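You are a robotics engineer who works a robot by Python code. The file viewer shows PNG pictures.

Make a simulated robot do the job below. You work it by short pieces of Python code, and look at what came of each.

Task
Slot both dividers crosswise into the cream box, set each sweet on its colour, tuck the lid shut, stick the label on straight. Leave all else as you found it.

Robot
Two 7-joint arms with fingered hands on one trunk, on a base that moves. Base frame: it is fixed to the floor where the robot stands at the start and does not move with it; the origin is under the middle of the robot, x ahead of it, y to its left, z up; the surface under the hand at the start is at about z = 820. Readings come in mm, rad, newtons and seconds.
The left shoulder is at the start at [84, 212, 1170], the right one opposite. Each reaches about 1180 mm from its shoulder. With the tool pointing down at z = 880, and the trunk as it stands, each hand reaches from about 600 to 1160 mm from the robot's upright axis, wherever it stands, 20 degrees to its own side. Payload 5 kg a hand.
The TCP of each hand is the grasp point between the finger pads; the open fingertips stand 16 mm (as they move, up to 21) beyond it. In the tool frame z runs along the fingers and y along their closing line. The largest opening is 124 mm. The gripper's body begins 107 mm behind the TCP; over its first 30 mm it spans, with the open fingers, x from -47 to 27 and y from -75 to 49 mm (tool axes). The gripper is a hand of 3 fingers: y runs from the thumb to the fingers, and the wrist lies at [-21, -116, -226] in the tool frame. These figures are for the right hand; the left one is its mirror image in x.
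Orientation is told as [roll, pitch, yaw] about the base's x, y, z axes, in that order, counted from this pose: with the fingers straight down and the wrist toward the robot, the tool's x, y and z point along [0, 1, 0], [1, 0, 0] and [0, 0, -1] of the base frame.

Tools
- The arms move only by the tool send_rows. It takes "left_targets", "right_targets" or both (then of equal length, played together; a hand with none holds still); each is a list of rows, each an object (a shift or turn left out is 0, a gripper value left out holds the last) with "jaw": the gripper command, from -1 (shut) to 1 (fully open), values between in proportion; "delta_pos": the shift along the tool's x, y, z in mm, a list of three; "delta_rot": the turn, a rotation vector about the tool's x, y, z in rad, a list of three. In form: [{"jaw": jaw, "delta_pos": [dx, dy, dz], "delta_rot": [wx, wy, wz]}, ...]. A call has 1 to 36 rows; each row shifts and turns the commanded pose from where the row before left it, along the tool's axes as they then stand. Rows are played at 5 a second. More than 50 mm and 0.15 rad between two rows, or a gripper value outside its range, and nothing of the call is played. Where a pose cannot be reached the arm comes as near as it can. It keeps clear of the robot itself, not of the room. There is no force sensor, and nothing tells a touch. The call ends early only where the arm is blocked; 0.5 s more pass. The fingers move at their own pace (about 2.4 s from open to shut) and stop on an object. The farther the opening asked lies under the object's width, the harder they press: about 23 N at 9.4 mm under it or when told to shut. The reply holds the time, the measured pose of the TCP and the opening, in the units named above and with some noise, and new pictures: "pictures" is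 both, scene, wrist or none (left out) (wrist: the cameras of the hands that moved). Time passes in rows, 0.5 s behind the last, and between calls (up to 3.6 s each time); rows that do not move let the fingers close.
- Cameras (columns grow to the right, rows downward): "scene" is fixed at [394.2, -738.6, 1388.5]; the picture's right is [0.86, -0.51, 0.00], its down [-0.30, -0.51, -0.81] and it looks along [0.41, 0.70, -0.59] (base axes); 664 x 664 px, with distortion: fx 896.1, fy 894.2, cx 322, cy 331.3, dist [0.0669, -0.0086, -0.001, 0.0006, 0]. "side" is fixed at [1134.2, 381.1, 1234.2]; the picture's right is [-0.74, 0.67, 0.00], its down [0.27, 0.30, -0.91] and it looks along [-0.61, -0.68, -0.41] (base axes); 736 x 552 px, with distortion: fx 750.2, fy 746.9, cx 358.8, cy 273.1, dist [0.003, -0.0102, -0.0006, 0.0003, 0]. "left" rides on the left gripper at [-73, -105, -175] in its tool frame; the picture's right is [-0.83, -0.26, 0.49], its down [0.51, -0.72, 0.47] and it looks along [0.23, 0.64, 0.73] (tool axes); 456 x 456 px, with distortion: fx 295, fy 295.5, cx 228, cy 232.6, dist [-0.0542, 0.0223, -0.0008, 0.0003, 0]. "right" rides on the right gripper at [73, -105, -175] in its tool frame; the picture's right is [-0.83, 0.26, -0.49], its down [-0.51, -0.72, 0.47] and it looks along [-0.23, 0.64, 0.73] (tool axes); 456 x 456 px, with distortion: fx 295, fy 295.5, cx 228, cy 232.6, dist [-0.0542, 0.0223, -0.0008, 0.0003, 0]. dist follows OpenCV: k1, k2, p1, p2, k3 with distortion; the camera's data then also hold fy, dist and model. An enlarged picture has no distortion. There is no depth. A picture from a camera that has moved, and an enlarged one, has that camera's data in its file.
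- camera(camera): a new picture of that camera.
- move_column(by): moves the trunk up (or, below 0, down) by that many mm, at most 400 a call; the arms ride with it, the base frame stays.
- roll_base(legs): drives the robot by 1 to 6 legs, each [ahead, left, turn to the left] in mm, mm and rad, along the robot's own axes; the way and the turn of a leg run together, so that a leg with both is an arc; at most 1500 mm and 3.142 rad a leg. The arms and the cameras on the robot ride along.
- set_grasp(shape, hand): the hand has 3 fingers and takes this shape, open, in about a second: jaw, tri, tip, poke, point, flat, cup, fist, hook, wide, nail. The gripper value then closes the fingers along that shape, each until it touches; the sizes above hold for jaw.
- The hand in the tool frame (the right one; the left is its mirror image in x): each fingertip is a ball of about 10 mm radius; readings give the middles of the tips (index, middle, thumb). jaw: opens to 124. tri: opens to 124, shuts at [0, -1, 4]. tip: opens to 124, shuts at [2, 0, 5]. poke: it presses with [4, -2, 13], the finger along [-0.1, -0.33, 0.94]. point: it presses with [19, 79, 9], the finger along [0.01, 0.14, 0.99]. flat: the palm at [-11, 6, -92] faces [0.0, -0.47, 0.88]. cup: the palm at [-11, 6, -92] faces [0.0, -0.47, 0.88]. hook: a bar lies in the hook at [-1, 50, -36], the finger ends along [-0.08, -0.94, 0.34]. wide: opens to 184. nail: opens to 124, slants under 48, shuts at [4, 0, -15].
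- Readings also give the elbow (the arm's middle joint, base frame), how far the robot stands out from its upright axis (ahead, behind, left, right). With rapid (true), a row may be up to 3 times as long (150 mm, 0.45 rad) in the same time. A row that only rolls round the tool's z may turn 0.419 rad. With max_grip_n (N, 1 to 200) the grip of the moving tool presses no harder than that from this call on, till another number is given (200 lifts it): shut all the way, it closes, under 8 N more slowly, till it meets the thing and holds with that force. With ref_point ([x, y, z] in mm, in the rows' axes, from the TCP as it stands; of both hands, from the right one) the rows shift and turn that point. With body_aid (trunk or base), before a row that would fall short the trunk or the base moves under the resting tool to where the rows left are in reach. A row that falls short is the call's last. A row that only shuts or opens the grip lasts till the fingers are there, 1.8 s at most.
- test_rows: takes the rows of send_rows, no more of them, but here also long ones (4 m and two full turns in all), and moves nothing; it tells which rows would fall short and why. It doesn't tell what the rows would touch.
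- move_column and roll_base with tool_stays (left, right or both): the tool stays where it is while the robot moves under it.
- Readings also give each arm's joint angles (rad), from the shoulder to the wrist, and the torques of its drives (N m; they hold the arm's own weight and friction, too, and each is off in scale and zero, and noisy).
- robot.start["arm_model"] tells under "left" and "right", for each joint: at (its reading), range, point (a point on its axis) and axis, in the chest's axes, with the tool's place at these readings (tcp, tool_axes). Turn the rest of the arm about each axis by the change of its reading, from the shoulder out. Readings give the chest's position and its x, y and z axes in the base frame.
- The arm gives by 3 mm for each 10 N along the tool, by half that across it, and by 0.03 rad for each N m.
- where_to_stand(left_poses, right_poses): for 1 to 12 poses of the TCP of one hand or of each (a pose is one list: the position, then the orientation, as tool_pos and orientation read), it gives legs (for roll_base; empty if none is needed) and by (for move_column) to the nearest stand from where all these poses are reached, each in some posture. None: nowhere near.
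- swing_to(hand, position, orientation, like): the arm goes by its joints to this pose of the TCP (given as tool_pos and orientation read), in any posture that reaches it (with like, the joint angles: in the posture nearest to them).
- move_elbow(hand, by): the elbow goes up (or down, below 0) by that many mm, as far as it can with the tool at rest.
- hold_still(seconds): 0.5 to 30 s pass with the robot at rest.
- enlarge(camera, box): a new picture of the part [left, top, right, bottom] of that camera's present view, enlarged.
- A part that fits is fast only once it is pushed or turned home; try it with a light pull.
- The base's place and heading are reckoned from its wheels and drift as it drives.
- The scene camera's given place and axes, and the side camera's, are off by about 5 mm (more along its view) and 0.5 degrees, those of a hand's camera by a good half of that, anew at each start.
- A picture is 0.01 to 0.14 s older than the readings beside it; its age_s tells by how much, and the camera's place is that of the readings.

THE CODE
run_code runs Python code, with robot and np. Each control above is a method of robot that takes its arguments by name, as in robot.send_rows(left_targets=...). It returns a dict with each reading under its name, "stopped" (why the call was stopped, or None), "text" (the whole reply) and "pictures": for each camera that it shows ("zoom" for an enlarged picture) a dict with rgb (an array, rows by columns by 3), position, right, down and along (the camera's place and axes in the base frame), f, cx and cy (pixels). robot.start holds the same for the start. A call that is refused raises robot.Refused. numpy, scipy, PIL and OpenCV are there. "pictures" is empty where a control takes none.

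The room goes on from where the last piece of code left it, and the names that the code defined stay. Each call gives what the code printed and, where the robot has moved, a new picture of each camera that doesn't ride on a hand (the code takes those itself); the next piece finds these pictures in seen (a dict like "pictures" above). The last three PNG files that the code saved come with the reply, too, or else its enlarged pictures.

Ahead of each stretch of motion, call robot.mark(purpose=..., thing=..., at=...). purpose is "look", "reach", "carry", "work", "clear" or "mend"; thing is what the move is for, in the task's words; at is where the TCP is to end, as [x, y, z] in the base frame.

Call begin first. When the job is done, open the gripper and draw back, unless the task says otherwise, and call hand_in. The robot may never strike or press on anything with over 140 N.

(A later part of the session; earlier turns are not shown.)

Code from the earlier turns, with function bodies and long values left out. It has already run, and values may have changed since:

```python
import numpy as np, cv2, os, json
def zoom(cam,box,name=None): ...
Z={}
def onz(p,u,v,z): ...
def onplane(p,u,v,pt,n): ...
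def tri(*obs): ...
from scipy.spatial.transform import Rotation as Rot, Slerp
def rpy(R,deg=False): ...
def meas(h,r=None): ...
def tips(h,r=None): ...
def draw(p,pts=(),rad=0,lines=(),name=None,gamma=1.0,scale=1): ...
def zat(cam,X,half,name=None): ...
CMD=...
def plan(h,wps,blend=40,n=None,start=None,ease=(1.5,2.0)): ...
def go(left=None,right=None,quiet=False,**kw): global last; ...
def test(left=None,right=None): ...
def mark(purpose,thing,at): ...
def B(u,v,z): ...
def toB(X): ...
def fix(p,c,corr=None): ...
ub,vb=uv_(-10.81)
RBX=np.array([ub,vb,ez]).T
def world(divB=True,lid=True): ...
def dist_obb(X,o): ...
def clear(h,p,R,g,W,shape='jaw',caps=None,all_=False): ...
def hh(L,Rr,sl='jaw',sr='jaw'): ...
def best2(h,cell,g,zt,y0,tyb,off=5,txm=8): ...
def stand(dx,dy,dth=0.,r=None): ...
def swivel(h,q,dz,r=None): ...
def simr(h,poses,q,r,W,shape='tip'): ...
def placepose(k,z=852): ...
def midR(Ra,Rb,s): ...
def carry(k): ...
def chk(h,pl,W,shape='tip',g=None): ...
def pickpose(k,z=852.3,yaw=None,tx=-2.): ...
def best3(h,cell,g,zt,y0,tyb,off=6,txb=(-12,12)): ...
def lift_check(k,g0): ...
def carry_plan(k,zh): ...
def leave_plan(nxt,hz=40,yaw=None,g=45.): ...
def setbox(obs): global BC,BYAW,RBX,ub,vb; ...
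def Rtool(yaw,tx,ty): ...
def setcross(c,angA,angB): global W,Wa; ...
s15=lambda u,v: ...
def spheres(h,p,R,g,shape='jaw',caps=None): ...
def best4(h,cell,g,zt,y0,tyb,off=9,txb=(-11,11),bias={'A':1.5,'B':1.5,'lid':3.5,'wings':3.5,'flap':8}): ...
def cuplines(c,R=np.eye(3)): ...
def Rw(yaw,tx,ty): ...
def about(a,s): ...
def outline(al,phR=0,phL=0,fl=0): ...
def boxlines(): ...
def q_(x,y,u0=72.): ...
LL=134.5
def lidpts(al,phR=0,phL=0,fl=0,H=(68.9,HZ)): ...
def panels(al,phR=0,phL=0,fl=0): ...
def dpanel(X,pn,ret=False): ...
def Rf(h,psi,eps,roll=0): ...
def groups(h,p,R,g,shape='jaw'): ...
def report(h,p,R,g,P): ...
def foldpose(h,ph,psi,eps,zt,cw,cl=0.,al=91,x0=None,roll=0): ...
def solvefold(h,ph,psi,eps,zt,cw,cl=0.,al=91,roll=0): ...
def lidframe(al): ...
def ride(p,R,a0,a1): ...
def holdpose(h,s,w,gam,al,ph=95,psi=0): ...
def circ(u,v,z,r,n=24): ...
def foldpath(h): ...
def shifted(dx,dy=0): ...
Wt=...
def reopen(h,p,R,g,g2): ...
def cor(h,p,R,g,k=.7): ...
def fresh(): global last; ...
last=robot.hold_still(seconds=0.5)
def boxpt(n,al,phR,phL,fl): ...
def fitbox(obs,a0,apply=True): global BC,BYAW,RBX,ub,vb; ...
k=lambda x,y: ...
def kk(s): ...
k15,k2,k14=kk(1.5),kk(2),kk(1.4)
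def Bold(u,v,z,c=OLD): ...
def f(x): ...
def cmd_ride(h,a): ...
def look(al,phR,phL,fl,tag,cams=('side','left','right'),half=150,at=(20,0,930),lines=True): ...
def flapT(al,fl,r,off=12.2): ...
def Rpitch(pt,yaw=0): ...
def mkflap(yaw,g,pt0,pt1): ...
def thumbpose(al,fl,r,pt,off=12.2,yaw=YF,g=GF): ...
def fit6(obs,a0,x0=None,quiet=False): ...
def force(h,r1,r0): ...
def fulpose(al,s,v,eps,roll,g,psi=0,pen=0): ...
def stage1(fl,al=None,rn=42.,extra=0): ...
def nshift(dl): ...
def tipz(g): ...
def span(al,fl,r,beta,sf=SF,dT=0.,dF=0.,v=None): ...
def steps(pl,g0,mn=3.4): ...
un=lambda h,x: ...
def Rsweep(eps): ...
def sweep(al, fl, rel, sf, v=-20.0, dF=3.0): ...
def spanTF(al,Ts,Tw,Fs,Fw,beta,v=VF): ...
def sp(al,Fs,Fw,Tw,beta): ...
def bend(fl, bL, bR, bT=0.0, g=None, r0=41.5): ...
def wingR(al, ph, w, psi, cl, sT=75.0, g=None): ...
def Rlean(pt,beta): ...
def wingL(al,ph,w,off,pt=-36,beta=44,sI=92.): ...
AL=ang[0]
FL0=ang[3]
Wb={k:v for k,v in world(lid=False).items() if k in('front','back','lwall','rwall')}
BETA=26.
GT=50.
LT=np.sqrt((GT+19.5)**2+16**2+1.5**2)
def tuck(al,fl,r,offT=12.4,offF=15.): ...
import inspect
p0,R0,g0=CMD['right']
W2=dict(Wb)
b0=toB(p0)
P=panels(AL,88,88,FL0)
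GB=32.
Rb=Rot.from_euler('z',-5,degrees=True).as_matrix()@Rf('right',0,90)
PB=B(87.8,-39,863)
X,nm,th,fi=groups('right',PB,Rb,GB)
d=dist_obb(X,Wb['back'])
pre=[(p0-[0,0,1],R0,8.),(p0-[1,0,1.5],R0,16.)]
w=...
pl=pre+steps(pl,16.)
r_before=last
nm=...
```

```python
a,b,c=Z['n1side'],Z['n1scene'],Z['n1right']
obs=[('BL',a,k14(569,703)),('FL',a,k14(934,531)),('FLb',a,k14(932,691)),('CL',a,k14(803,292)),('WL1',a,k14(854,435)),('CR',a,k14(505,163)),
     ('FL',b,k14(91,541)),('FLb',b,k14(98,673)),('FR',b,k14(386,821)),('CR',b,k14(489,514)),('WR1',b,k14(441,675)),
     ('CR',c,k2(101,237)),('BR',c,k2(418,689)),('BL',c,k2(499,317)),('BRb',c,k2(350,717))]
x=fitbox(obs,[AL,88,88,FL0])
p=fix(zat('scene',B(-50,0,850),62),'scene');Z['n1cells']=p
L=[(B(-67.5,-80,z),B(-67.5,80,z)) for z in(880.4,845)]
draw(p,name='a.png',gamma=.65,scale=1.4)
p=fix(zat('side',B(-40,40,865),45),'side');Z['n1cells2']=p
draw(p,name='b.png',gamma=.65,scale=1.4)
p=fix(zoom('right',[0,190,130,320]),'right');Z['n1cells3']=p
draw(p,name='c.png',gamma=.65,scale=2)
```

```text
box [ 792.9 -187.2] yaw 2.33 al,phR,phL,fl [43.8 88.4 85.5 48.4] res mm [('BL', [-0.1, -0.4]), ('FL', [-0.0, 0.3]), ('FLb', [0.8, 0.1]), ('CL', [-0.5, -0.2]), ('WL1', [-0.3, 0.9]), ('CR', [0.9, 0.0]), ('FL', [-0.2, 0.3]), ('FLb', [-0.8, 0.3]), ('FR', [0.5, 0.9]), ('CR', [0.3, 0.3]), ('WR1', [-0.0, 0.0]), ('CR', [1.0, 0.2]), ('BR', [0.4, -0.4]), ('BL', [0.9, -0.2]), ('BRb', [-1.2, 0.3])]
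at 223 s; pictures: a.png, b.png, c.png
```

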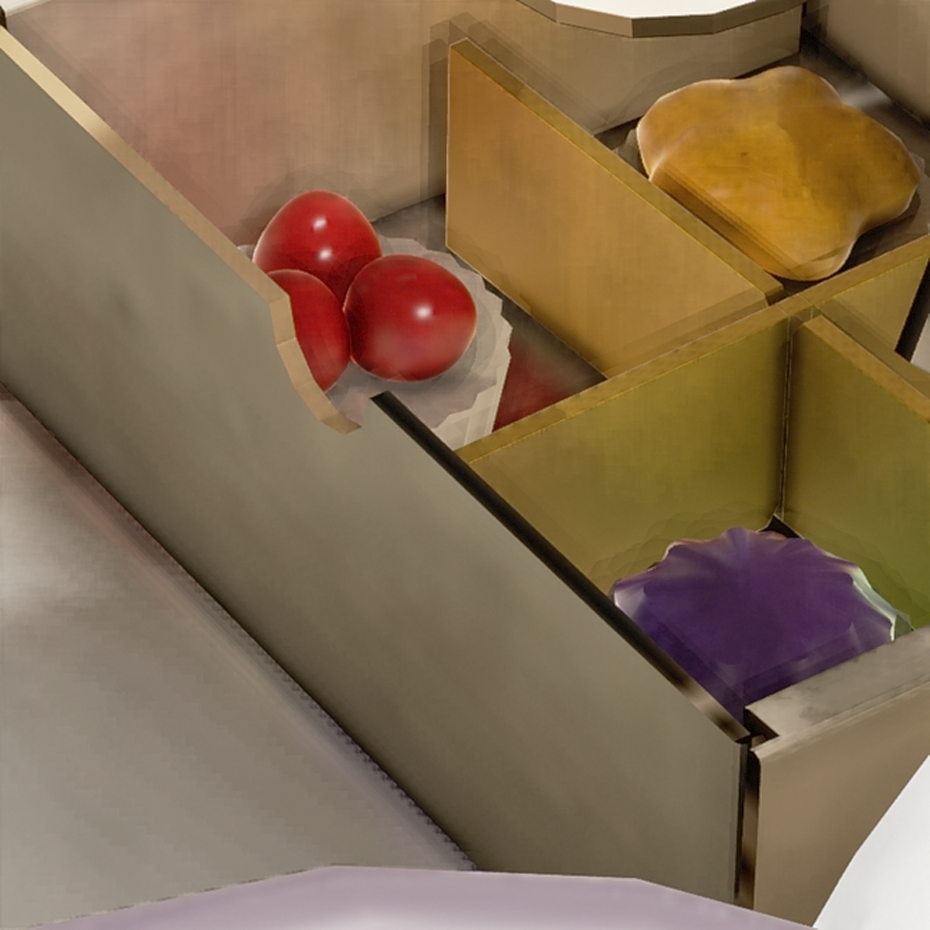

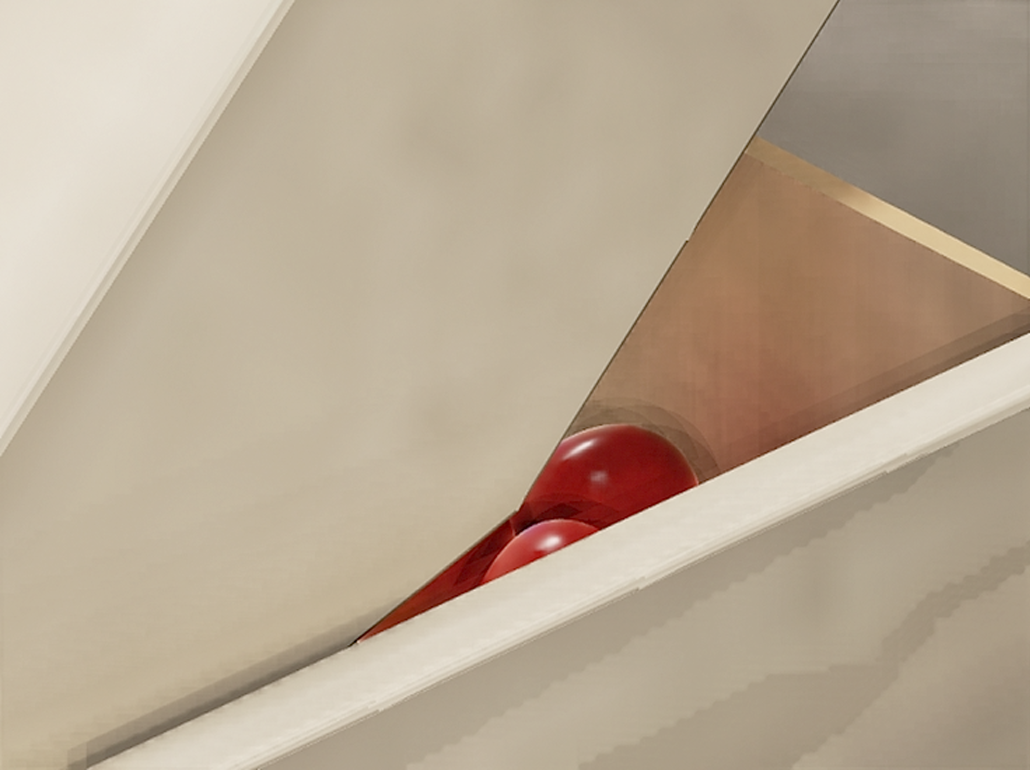

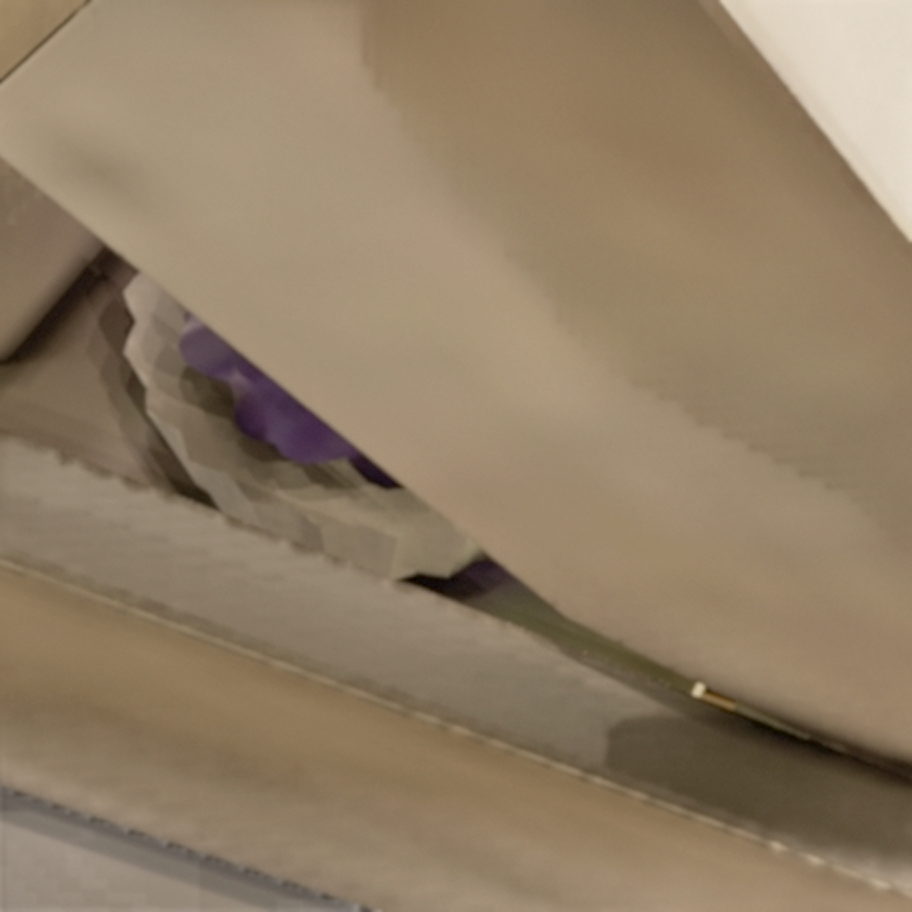

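```python
AL,FL0=x[0],x[3]
a,b,c=Z['n1cells'],Z['n1cells2'],Z['n1cells3']
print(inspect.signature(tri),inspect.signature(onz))
for n,ua,ub_ in(('A',(318,252),(558,605)),('C',(290,333),(612,512))):
    t=tri([(a,k14(*ua)),(b,k14(*ub_))]);print(n,t, toB(t[0] if isinstance(t,tuple) else t))
for z in(841,845,849):
    print(z,'red rim',[toB(onz(a,k14(*u),z))[:2].round(1) for u in[(512,333),(478,275),(440,252),(390,237),(240,247),(500,385),(480,420)]])
    print('   purple rim',[toB(onz(a,k14(*u),z))[:2].round(1) for u in[(612,598),(680,543),(750,528),(830,552),(912,628)]],[toB(onz(c,k2(*u),z))[:2].round(1) for u in[(125,290),(125,355),(150,410),(210,500),(400,578)]])
print('cross',[toB(onz(a,k14(*u),857))[:2].round(1) for u in[(452,45),(468,38),(465,455),(795,310)]])
```

```text
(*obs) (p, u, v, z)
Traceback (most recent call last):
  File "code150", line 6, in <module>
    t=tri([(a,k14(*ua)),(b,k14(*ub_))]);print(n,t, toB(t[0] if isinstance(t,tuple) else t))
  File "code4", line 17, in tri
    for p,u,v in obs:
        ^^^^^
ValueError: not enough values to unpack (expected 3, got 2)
at 223 s; pictures: none, as the robot has not moved
```

```python
for n,ua,ub_ in(('A',(318,252),(558,605)),('C',(290,333),(612,512))):
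    t=tri((a,*k14(*ua)),(b,*k14(*ub_)));print(n,t, toB(t[0] if isinstance(t,tuple) else t))
for z in(841,845,849):
    print(z,'red rim',[toB(onz(a,*k14(*u),z))[:2].round(1).tolist() for u in[(512,333),(478,275),(440,252),(390,237),(240,247),(500,385),(480,420)]])
    print('   purple rim',[toB(onz(a,*k14(*u),z))[:2].round(1).tolist() for u in[(612,598),(680,543),(750,528),(830,552),(912,628)]],[toB(onz(c,*k2(*u),z))[:2].round(1).tolist() for u in[(125,290),(125,355),(150,410),(210,500),(400,578)]])
print('cross',[toB(onz(a,*k14(*u),857))[:2].round(1).tolist() for u in[(452,45),(468,38),(465,455),(795,310)]])
```

```text
A (array([ 752.6, -140.7,  849.8]), [0.5, 0.5]) [-38.4  48.1 849.8]
C (array([ 740. , -151.8,  849.1]), [1.0, 1.0]) [-51.4  37.5 849.1]
841 red rim [[-20.8, 29.5], [-17.6, 42.1], [-19.0, 49.0], [-22.7, 55.4], [-40.6, 64.5], [-28.3, 21.5], [-34.5, 17.0]]
   purple rim [[-40.5, -20.8], [-27.3, -16.9], [-18.2, -19.4], [-12.6, -28.7], [-12.8, -45.9]] [[-57.8, -51.3], [-54.4, -57.0], [-50.0, -60.9], [-41.6, -66.6], [-24.9, -67.0]]
845 red rim [[-23.7, 25.4], [-20.5, 37.9], [-21.9, 44.7], [-25.6, 51.1], [-43.4, 60.2], [-31.1, 17.4], [-37.3, 13.0]]
   purple rim [[-43.3, -24.6], [-30.1, -20.7], [-21.1, -23.2], [-15.5, -32.4], [-15.8, -49.4]] [[-56.6, -53.1], [-53.2, -58.7], [-48.9, -62.5], [-40.7, -68.0], [-24.3, -68.4]]
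849 red rim [[-26.6, 21.3], [-23.4, 33.7], [-24.8, 40.5], [-28.5, 46.8], [-46.1, 55.8], [-34.0, 13.4], [-40.1, 9.0]]
   purple rim [[-46.1, -28.3], [-33.0, -24.5], [-24.1, -26.9], [-18.5, -36.0], [-18.7, -53.0]] [[-55.3, -54.9], [-52.1, -60.4], [-47.8, -64.1], [-39.8, -69.5], [-23.8, -69.9]]
cross [[-3.8, 68.7], [-1.1, 68.8], [-51.2, -3.7], [0.4, -2.8]]
at 223 s; pictures: none, as the robot has not moved
```

```python
print('B',toB(onz(a,*k14(410,317),849.5)),'A',toB(onz(a,*k14(318,252),849.5)),'C',toB(onz(a,*k14(290,333),849.5)))
def circ(u,v,z,r,n=24): 
    t=np.linspace(0,2*np.pi,n+1);Pn=[B(u+r*np.cos(x),v+r*np.sin(x),z) for x in t];return list(zip(Pn[:-1],Pn[1:]))
L=[(B(u,-80,880.4),B(u,80,880.4)) for u in(-67.5,-70.3)]+circ(-42,38.5,845,21.5)+circ(-36,-45,845,21.5)
draw(a,lines=L,name='a.png',gamma=.65,scale=1.4)
draw(b,lines=L,name='b.png',gamma=.65,scale=1.4)
print([k for k in Z])
```

```text
B [-36.1  30.8 849.5] A [-38.5  48.8 849.5] C [-50.9  36.5 849.5]
['div', 'lab', 'box', 'sbox', 'tray', 'rbox', 's1', 's2', 's3', 'd1', 'd2', 'd3', 'r2', 'dv', 'r3', 'dv1', 'dv2', 'rk1', 'h1', 'b1', 'rk2', 'a1', 'a2', 'a3', 'a4', 'a5', 'a6', 'a7', 'a8', 'a9', 'h2', 'A1', 'A2', 'h3', 'H1', 'H2', 'H3', 'H4', 't1', 't2', 't3', 'H5', 'H6', 'i1', 'i2', 'i3', 'i4', 'i5', 'i6', 'i7', 'i8', 'i9', 'j1', 'j2', 'j3', 'k1', 'k2', 'm1', 'm2', 'm3', 'n1', 'n2', 'n3', 'n4', 'n5', 'n6', 'n7', 'o1', 'o2', 'o3', 'o4', 'p1', 'p2', 'L0', 'L1', 'L2', 'q1', 'q2', 'q3', 'q4', 'r1s', 'r1d', 'r1r', 'w0side', 'w0left', 'w0right', 'w1side', 'w1left', 'w1right', 'x1', 'x2', 'x3', 'w2side', 'w2scene', 'w2right', 'w3side', 'w3left', 'w3right', 'y1', 'y2', 'y3', 'v1side', 'v1left', 'v1right', 'v2side', 'v2scene', 'v2right', 'v3side', 'v3scene', 'v3left', 'lab2', 'u1', 'u2', 'v4side', 'v4scene', 'v4left',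 'u3', 'u4', 'v5side', 'v5scene', 'v5right', 'v6side', 'v6scene', 'v6right', 'v7side', 'v7scene', 'u5', 'u6', 'u7', 'v8side', 'v8scene', 'v8left', 't4', 't5', 't6', 'v9side', 'v9scene', 'g1side', 'g1scene', 'g2side', 'g2scene', 'g3side', 'g3scene', 'g4side', 'g4scene', 'g5side', 'g5scene', 'g5right', 'g6side', 'g6scene', 'g6right', 'g7', 'g8', 'g9side', 'g9scene', 'g9right', 'h5side', 'h5scene', 'h5left', 'n0side', 'n0scene', 'n0left', 'lab3', 'n1side', 'n1scene', 'n1right', 'n1cells', 'n1cells2', 'n1cells3']
at 223 s; pictures: a.png, b.png
```

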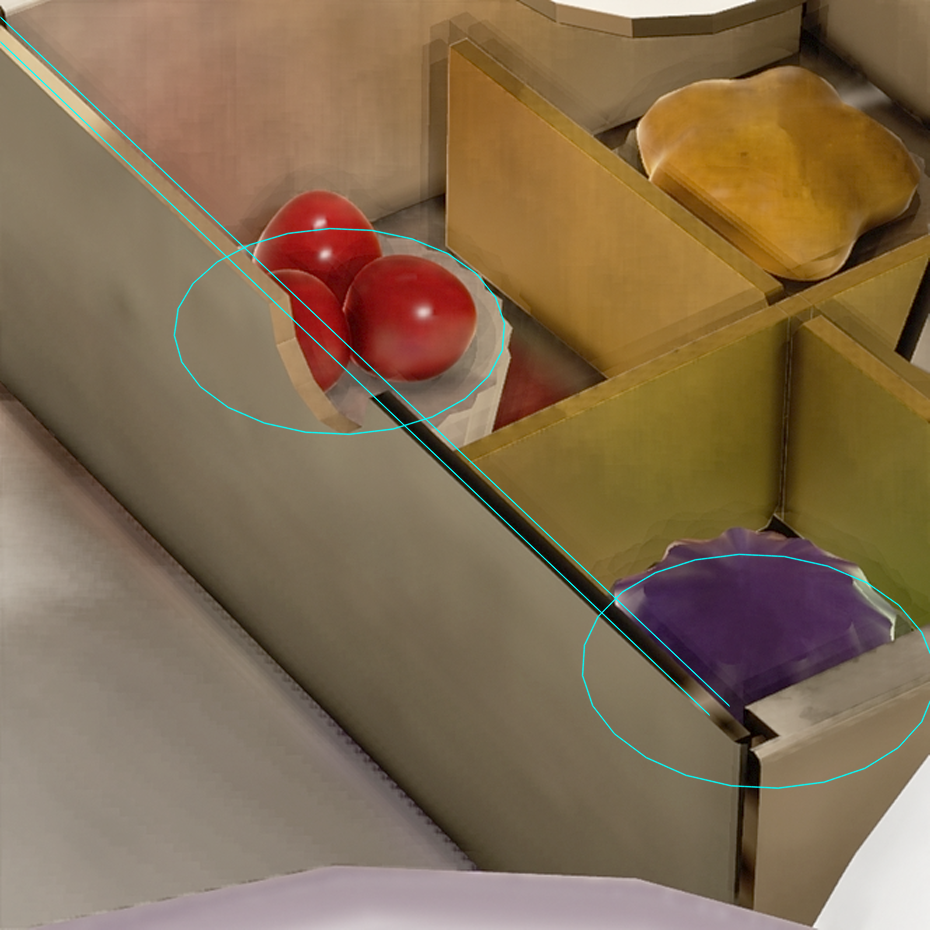

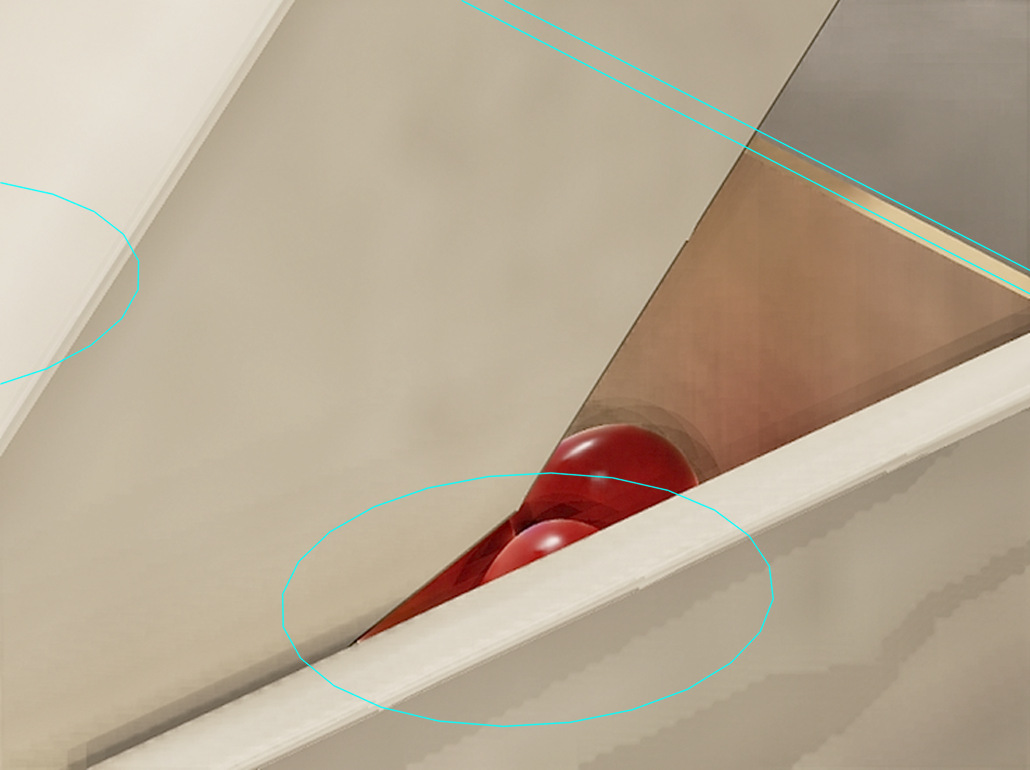

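```python
Wb={k:v for k,v in world(lid=False).items() if k in('front','back','lwall','rwall','table')}
o,M=lidframe(AL);T=tips('left');print('tips in lid frame',[((t-o)@M).round(1).tolist() for t in T])
print(report('left',*meas('left'),50,panels(AL,88,88,FL0)))
VF=-24.
def tuck(al,fl,r,offT=12.4,offF=15.):
    f=np.radians(fl);Ts=LL+r*np.cos(f)+offT*np.sin(f);Tw=r*np.sin(f)-offT*np.cos(f);Fs=Ts-np.sqrt(LT**2-(Tw+offF)**2)
    return spanTF(al,Ts,Tw,Fs,-offF,BETA,v=VF)[:2]+(GT,),Fs
def tipuz(al,fl): 
    a=np.radians(al);f=np.radians(fl-al);return round(68.9-134.5*np.cos(a)-50*np.cos(f),1),round(879.8+134.5*np.sin(a)-50*np.sin(f),1)
for s in[(43.8,49,34,15.5),(41,56,33,14.5),(38,67,32,13),(35,80,31,12),(32,92,30,12),(30,100,29,12),(27,105,28,12),(24,106,27,12),(21,106,27,12),(19.5,105,27,12)]:
    l,Fs=tuck(*s)
    print(s,toB(l[0]).round(1),rpy(l[1],True),'Fs',round(Fs),'tip',tipuz(*s[:2]),clear('left',*l,Wb),hh(l,meas('right')+(32,))[0],'|',report('left',*l,panels(s[0],88,88,s[1])))
```

```text
tips in lid frame [[112.1, -46.3, -21.8], [103.7, -23.8, -14.6], [167.8, -23.4, 17.0]]
ttip/flap 0.3 @[-24, 34]; mtip/lid 3.7 @[104, -25]
(43.8, 49, 34, 15.5) [-28.9 -29.3 981.1] [-28.8  11.4  -9. ] Fs 104 tip (np.float64(-78.0), np.float64(968.4)) (87.5, 'back', 'mdip') 25.1 | ttip/flap 3.3 @[-24, 34]; mtip/lid 3.5 @[105, -24]
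(41, 56, 33, 14.5) [-33.5 -29.3 973.1] [-27.6   5.3  -8.8] Fs 102 tip (np.float64(-80.9), np.float64(955.1)) (82.7, 'front', 'ttip') 29.8 | ttip/flap 2.3 @[-24, 33]; mtip/lid 3.4 @[103, -24]
(38, 67, 32, 13) [-36.9 -29.3 962.8] [-26.1  -2.4  -8.8] Fs 99 tip (np.float64(-80.8), np.float64(938.4)) (67.7, 'front', 'ttip') 34.9 | ttip/flap 0.8 @[-24, 32]; mtip/lid 3.3 @[100, -24]
(35, 80, 31, 12) [-38.  -29.3 952. ] [-24.7  -9.2  -8.9] Fs 95 tip (np.float64(-76.6), np.float64(921.6)) (52.8, 'front', 'ttip') 37.8 | ttip/flap -0.2 @[-24, 31]; mtip/lid 3.3 @[96, -24]
(32, 92, 30, 12) [-37.7 -29.3 942.5] [-23.7 -14.1  -9.1] Fs 90 tip (np.float64(-70.2), np.float64(907.8)) (40.3, 'front', 'ttip') 38.7 | ttip/flap -0.3 @[-24, 30]; mtip/lid 3.3 @[91, -24]
(30, 100, 29, 12) [-36.4 -29.3 936.6] [-23.2 -16.4  -9.2] Fs 86 tip (np.float64(-64.7), np.float64(900.1)) (33.1, 'front', 'ttip') 37.7 | ttip/flap -0.3 @[-24, 29]; mtip/lid 3.3 @[87, -24]
(27, 105, 28, 12) [-36.7 -29.3 930.1] [-22.7 -18.8  -9.4] Fs 84 tip (np.float64(-61.3), np.float64(892.0)) (25.2, 'front', 'ttip') 38.4 | ttip/flap -0.3 @[-24, 28]; mtip/lid 3.3 @[84, -24]
(24, 106, 27, 12) [-38.4 -29.3 924.7] [-22.3 -20.8  -9.5] Fs 83 tip (np.float64(-60.9), np.float64(885.0)) (18.7, 'front', 'ttip') 40.7 | ttip/flap -0.3 @[-24, 27]; mtip/lid 3.3 @[83, -24]
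(21, 106, 27, 12) [-40.6 -29.3 919. ] [-21.6 -23.8  -9.8] Fs 83 tip (np.float64(-61.0), np.float64(878.2)) (11.4, 'front', 'ttip') 44.5 | ttip/flap -0.3 @[-24, 27]; mtip/lid 3.3 @[83, -24]
(19.5, 105, 27, 12) [-42.  -29.3 916.3] [-21.2 -25.2  -9.9] Fs 83 tip (np.float64(-61.8), np.float64(874.9)) (8.0, 'front', 'ttip') 46.9 | ttip/flap -0.3 @[-24, 27]; mtip/lid 3.3 @[84, -24]
at 223 s; pictures: none, as the robot has not moved
```

```python
seq=[(41,56,33,14),(38,67,32,12),(35,80,30.5,11),(32.5,91,29.5,10.5),(31,98,29,10)]
w=[cor('left',*tuck(*s)[0])+(8,) for s in seq]
pl=plan('left',w,blend=6,ease=(1,1.5));print(len(pl));chk('left',pl,Wt,'jaw')
r0=last
mark('work','lid (fold the tuck flap under)',pl[-1][0])
go(left=pl)
print(force('left',last,r0),force('right',last,r0))
look(31,88,88,96,'n2',cams=('side','scene','right'),half=110,at=(-20,0,900),lines=True)
```

```text
7
hand [132, 128, 124, 118, 108, 99, 96] (95.7, 'table', 'ttip') arm (165, 'table', 6) ik err 0.0 margin 0.51 elbow [474. 320. 990.]
left pos [ 757.4 -218.1  939.3] rpy [-23.7 -14.6  -9.1] err [-3.6  1.   1. ] [-0.1  0.3  0.1] gap 50.4 elbow [470.2, 319.1, 988.0] 
   q [1.646, 0.567, -1.161, 2.009, 0.578, -1.133, 1.299] tau [35.48, 2.87, 13.81, 2.17, -1.26, 1.46, -0.2] 
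   tips [[-8.0, 35.2, 5.2], [16.2, 34.9, 4.8], [1.2, -36.7, 3.7]]
right pos [ 882.5 -224.6  862.8] rpy [ 0.1 -0.1 86.9] err [-3.9  0.5 -0.4] [ 0.3 -0.1  0. ] gap 31.6 elbow [511.6, -557.2, 1085.7] 
   q [1.906, 0.559, -1.347, 1.164, 1.899, -1.222, -1.021] tau [34.07, 1.21, 16.43, 6.16, 1.5, 0.17, 0.02] 
   tips [[8.1, 25.9, 4.4], [-15.3, 26.0, 5.2], [-0.4, -27.3, 3.5]]
t 224.8 chest [76.5, -121.4, 1180.4] base [9.5, -127.3, 0.002] stopped None
(array([-4.6,  2.6, -0.8,  0.3, -0.9, -0.2, -0. ]), array([3.2, 1.6, 1.5]), array([-3.5,  4.2, -2.9])) (array([ 0.9,  0.7,  0.2,  1.6, -0.1,  0.4, -0. ]), array([1.4, 0.4, 0.1]), array([-2.4, -0.7,  2. ]))
at 225 s; pictures: scene, side, a.png, b.png, c.png
```

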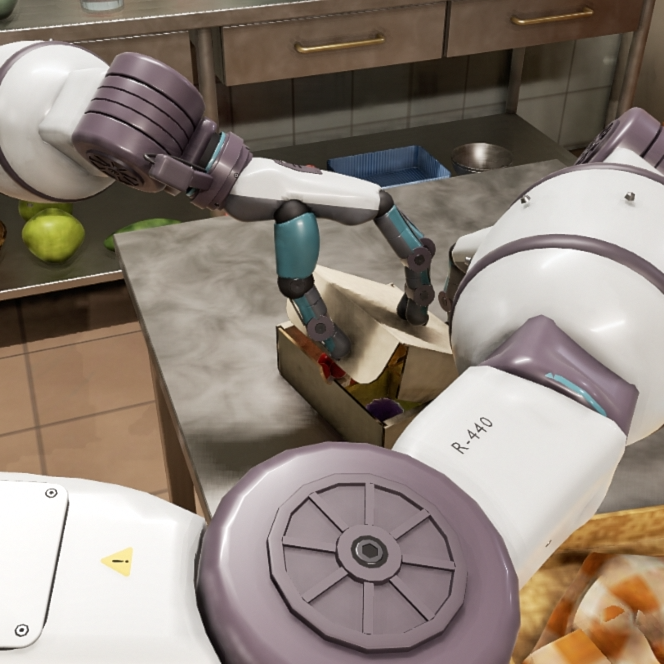

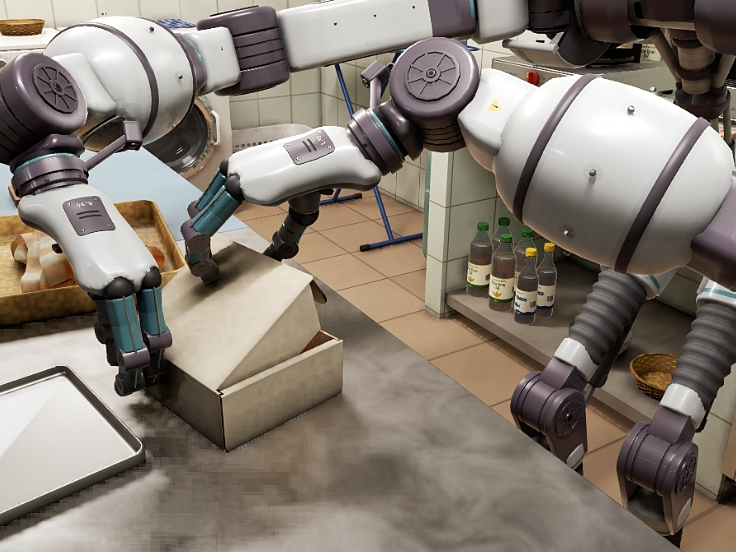

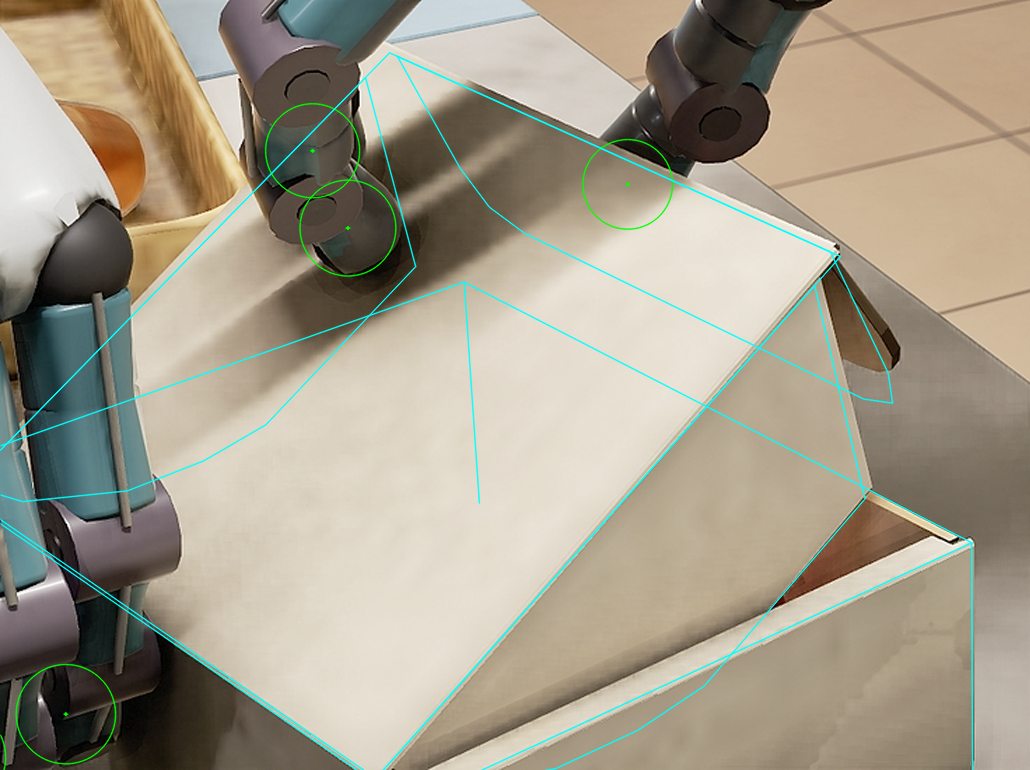

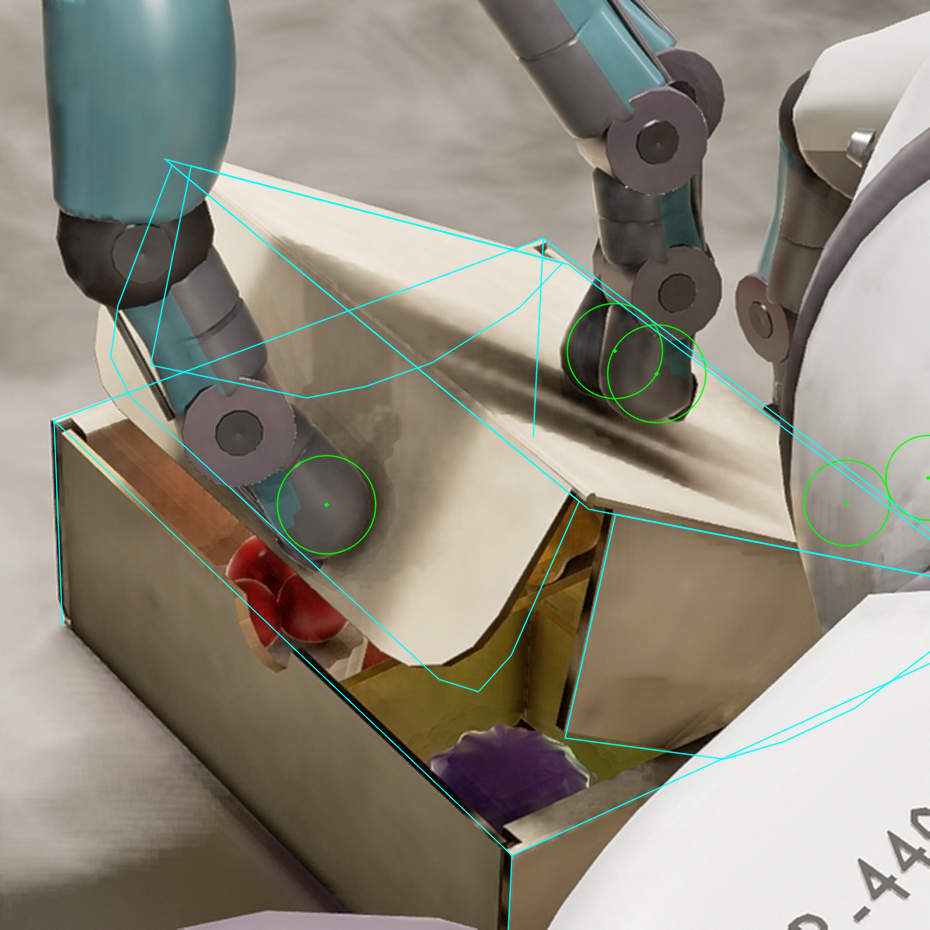

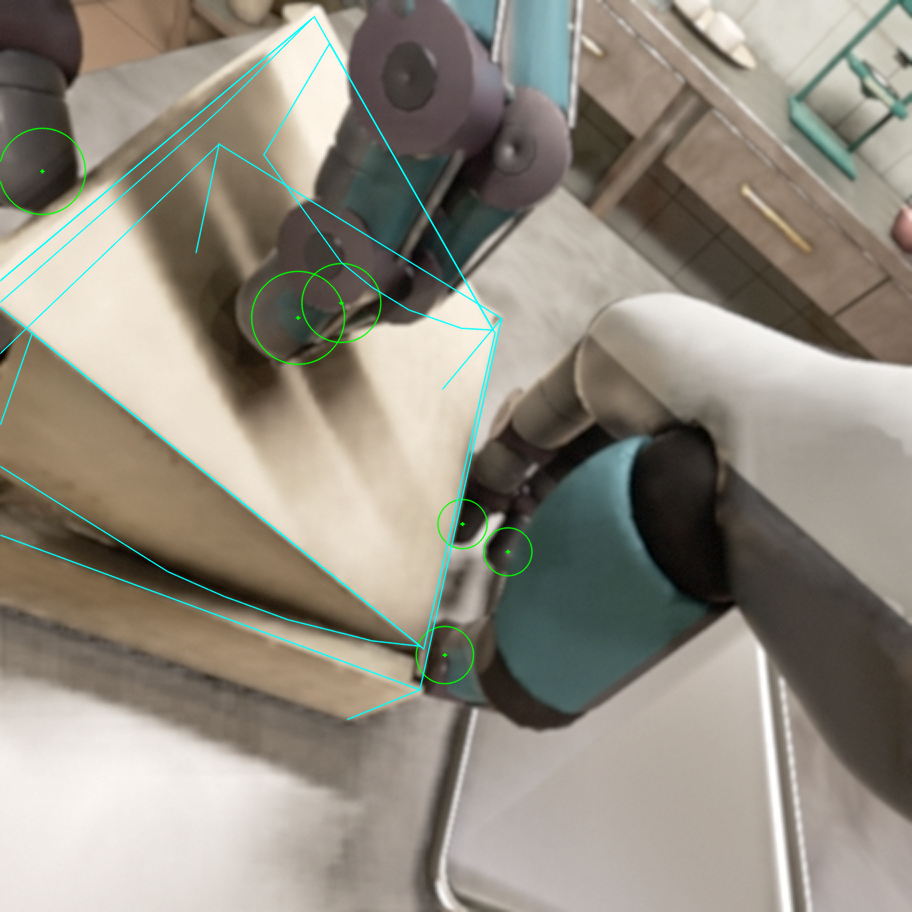

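```python
a,b=Z['n2side'],Z['n2scene']
def raypts(p,uvs,v):  # intersect with plane of constant v
    return [toB(onplane(p,*u,B(0,v,0),vb)).round(1).tolist() for u in uvs]
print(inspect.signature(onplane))
print('scene edge v=-74',raypts(b,[k14(572,490),k14(505,612),k14(478,648)],-74),'corner',raypts(b,[k14(589,497)],-77))
print('side edge v=74',raypts(a,[k14(838,258),k14(888,325),k14(900,352)],74),'corner',raypts(a,[k14(837,246)],77))
# tip line: plane through the camera and the line
for u in[(375,645),(330,600),(190,467),(108,397)]:
    d=onz(b,*k14(*u),900)-b['position'];d/=np.linalg.norm(d);c0=toB(b['position']);dB=RBX.T@d
    H,es,en,ev=lidpts(31.4);cr=H+LL*es
    t=np.linspace(400,1000,6001);Pp=c0+t[:,None]*dB;r=np.hypot(Pp[:,0]-cr[0],Pp[:,2]-cr[2])
    out=[]
    for D in(46,48,50):
        i=np.where((np.abs(r-D)<.08)&(Pp[:,2]<cr[2]))[0]
        for j in i[:1].tolist()+i[-1:].tolist():
            q=Pp[j]-cr;out.append((D,Pp[j].round(1).tolist(),round(np.degrees(np.arctan2(q@en,q@es)),1)))
    print(u,out)
p=fix(zat('side',B(-62,70,915),30),'side');Z['n2tip']=p
L=[]
for fl in(88,):
    L+=outline(31.4,88,88,fl)
draw(p,lines=L,name='a.png',gamma=.7,scale=1.4)
p=fix(zat('scene',B(-60,-60,915),40),'scene');Z['n2tip2']=p
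draw(p,lines=L,name='b.png',gamma=.7,scale=1.4)
p=fix(zoom('left',[100,200,356,456]),'left');Z['n2left']=p
draw(p,lines=L+boxlines(),name='c.png',gamma=.7,scale=2)
```

```text
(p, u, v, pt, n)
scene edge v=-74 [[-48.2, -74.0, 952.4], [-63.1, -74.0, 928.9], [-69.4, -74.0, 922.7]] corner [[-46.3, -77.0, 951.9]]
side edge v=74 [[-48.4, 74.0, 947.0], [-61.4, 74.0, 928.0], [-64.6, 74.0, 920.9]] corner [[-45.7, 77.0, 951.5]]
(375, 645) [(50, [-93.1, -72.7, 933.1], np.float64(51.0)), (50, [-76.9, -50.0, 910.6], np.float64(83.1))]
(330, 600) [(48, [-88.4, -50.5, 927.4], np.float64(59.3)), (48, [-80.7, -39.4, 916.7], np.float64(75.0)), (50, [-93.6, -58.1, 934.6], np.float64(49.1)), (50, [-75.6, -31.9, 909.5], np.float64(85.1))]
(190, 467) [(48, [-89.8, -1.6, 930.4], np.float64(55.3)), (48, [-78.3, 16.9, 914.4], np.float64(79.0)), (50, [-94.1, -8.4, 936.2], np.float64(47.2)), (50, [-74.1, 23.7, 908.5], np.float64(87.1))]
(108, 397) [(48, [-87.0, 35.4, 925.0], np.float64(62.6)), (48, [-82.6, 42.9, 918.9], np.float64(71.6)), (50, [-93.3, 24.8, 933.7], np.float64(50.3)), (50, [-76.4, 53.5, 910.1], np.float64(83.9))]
at 225 s; pictures: a.png, b.png, c.png
```

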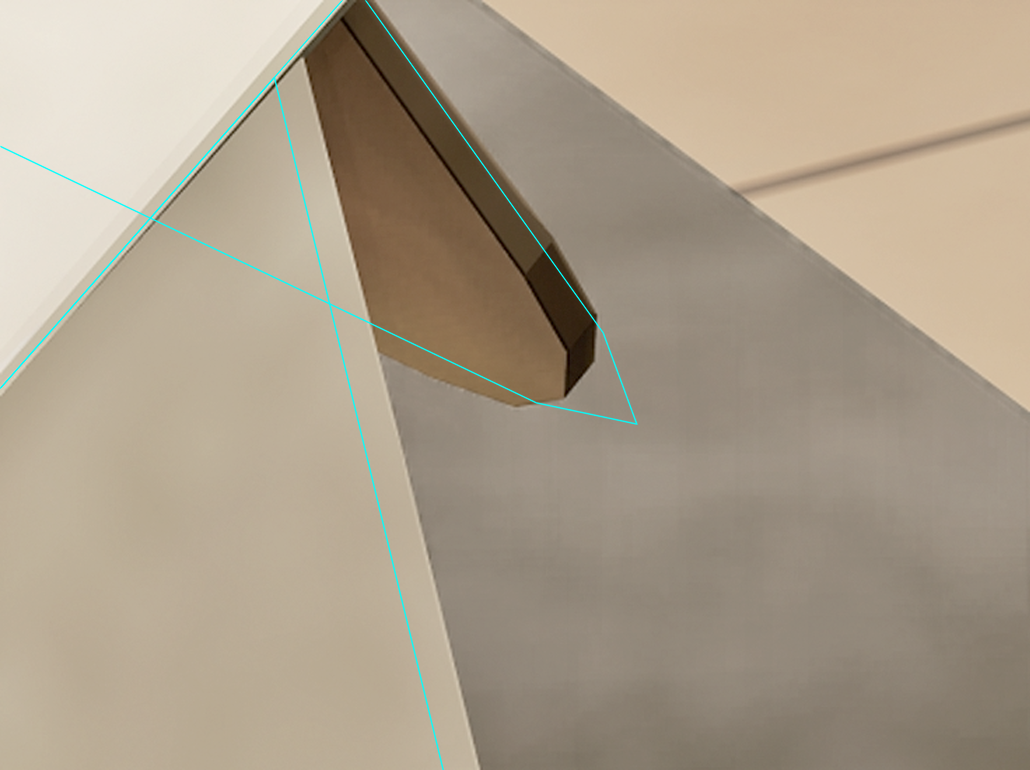

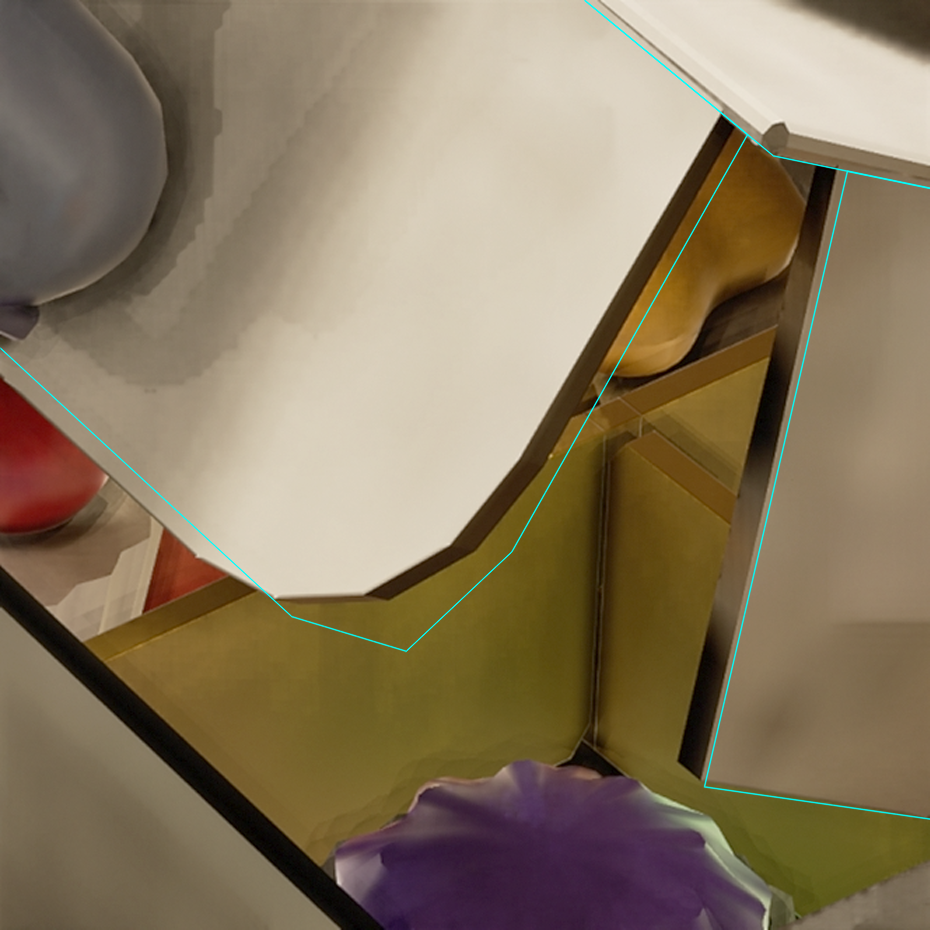

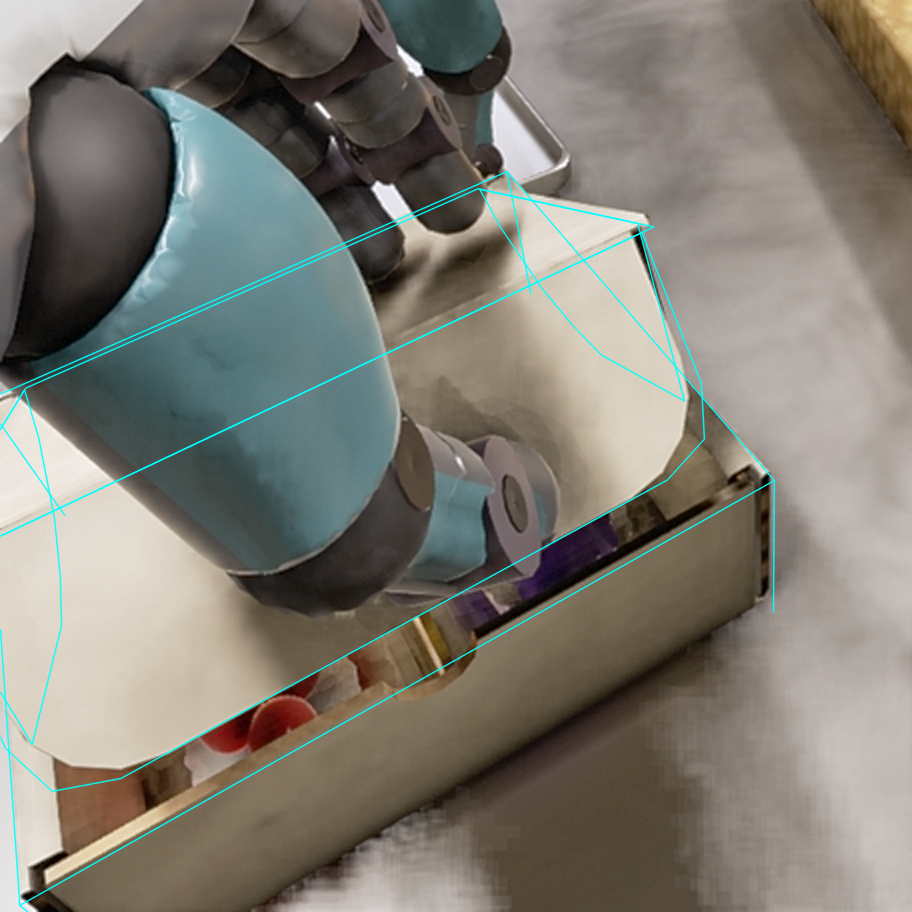

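```python
def inflap(X,al,fl):
    o,M=lidframe(al);q=(X-o)@M;f=np.radians(fl);ds=q[0]-LL
    return np.array([ds*np.cos(f)+q[2]*np.sin(f),q[1],ds*np.sin(f)-q[2]*np.cos(f)])
T=tips('left');o,M=lidframe(31.4)
print('thumb r,v,off',inflap(T[2],31.4,88),'middle',(T[1]-o)@M,'index',(T[0]-o)@M)
p,R,g=CMD['left'];Tc=p+R@np.array([0,-35,2.]);print('cmd thumb',inflap(Tc,31.4,88),toB(Tc),toB(T[2]))
for s in[(29,106,29,9),(26.5,112,28,8),(24.5,114,27.5,8),(22,113,27,8),(19.5,112,27,8)]:
    l,Fs=tuck(*s);Tc=l[0]+l[1]@np.array([0,-35,2.])
    # actual flap angle if the thumb lags by 6.3 mm*(force ratio)
    fl=min(np.arange(80,125,.25),key=lambda f:abs(inflap(Tc,s[0]+.4,f)[2]+6.0*(f-48.5)/(88-48.5)*29/inflap(Tc,s[0]+.4,f)[0]-inflap(T[2],31.4,88)[2]))
    print(s,toB(l[0]).round(1),rpy(l[1],True),'Fs',round(Fs),'-> fl',fl,'r',inflap(Tc,s[0]+.4,fl)[0].round(1),'tip',[float(x) for x in tipuz(s[0]+.4,fl)],clear('left',*l,Wb),hh(l,meas('right')+(32,))[0])
```

```text
thumb r,v,off [ 33.3 -23.    7.7] middle [ 87.5 -24.  -14.2] index [ 97.7 -45.5 -18.7]
cmd thumb [ 29.7 -24.7   4.6] [-66.  -24.7 927.6] [-70.7 -23.  926.3]
(29, 106, 29, 9) [-31.9 -29.3 931.9] [-23.1 -17.   -9.3] Fs 80 -> fl 90.75 r 30.4 tip [-72.3, 901.9] (28.1, 'front', 'ttip') 32.0
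(26.5, 112, 28, 8) [-29.7 -29.3 926.2] [-22.9 -18.1  -9.3] Fs 75 -> fl 96.0 r 29.1 tip [-68.9, 893.9] (22.3, 'front', 'ttip') 29.4
(24.5, 114, 27.5, 8) [-30.1 -29.3 922.6] [-22.6 -19.5  -9.4] Fs 74 -> fl 97.25 r 28.6 tip [-68.3, 888.8] (17.9, 'front', 'ttip') 30.3
(22, 113, 27, 8) [-32.3 -29.3 918.7] [-22.1 -21.5  -9.6] Fs 74 -> fl 96.0 r 28.1 tip [-69.6, 883.1] (12.6, 'front', 'ttip') 33.7
(19.5, 112, 27, 8) [-34.4 -29.3 914.4] [-21.5 -24.   -9.8] Fs 75 -> fl 95.25 r 28.2 tip [-70.2, 877.2] (6.8, 'front', 'ttip') 37.6
at 225 s; pictures: none, as the robot has not moved
```

```python
seq=[(29.5,96,29.5,4.2),(27.5,103,28.5,3.6),(25,106,27.5,3.4)]
for s in seq:
    l,Fs=tuck(*s,offF=14.3);print(s,toB(l[0]).round(1),rpy(l[1],True),'Fs',round(Fs),'tip',[float(x) for x in tipuz(*s[:2])],clear('left',*l,Wb),hh(l,meas('right')+(32,)))
w=[tuck(*s,offF=14.3)[0]+(5,) for s in seq]
pl=plan('left',w,blend=4,ease=(1,1.5));print(len(pl));chk('left',pl,Wt,'jaw')
r0=last
mark('work','lid (tuck the flap behind the front wall)',pl[-1][0])
go(left=pl)
print(force('left',last,r0),force('right',last,r0))
FLAP=np.array([(-73.5,0),(-73.5,26),(-71.5,36),(-66,44),(-58,49),(-49,50),(49,50),(58,49),(66,44),(71.5,36),(73.5,26),(73.5,0)],float)
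look(25.3,88,88,105,'n3',cams=('side','scene'),half=80,at=(-45,10,895),lines=True)
p=fix(zoom('left',[100,200,356,456]),'left');Z['n3left']=p
draw(p,lines=outline(25.3,88,88,105)+boxlines(),name='c.png',gamma=.7,scale=2);
```

```text
(29.5, 96, 29.5, 4.2) [-31.2 -29.3 932.7] [-23.5 -15.3  -9.2] Fs 80 tip [-68.1, 900.2] (30.0, 'front', 'ttip') (29.7, 'mprox', 'palm1')
(27.5, 103, 28.5, 3.6) [-28.6 -29.3 927.7] [-23.3 -16.   -9.2] Fs 75 tip [-62.9, 893.5] (25.0, 'front', 'ttip') (26.6, 'mprox', 'palm1')
(25, 106, 27.5, 3.4) [-28.5 -29.3 923.3] [-23.  -17.3  -9.3] Fs 72 tip [-60.8, 887.3] (20.0, 'front', 'ttip') (26.8, 'mprox', 'palm1')
5
hand [94, 90, 85, 81, 79] (79.2, 'table', 'ttip') arm (149, 'table', 4) ik err 0.0 margin 0.51 elbow [467. 321. 977.]
left pos [ 762.1 -217.4  925.1] rpy [-23.1 -17.2  -9.3] err [-3.5  0.2  1.8] [-0.   0.1 -0. ] gap 50.0 elbow [465.7, 321.7, 974.3] 
   q [1.611, 0.572, -1.168, 2.009, 0.497, -1.094, 1.3] tau [34.24, 4.13, 13.65, 1.23, -1.24, 1.05, -0.22] 
   tips [[-8.0, 35.2, 5.2], [14.9, 34.3, 4.7], [-0.2, -35.1, 3.8]]
right pos [ 882.7 -224.7  862.8] rpy [ 0.  -0.1 86.8] err [-3.7  0.4 -0.4] [ 0.4 -0.2 -0. ] gap 31.2 elbow [511.6, -557.2, 1085.7] 
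   q [1.906, 0.559, -1.347, 1.164, 1.899, -1.222, -1.021] tau [33.75, 1.18, 16.02, 5.33, 1.76, -0.25, 0.12] 
   tips [[9.1, 25.2, 4.5], [-15.3, 26.0, 5.2], [-0.4, -27.3, 3.5]]
t 226.3 chest [76.5, -121.5, 1180.4] base [9.6, -127.3, 0.002] stopped None
(array([-1.2,  1.3, -0.2, -0.9,  0. , -0.4, -0. ]), array([-0. ,  1.2, -1.1]), array([ 0.4,  1.4, -1.4])) (array([-0.3, -0. , -0.4, -0.8,  0.3, -0.4,  0.1]), array([-1.9, -0. ,  0.1]), array([ 0.3, -0.2, -0.7]))
at 226 s; pictures: scene, side, a.png, b.png, c.png
```

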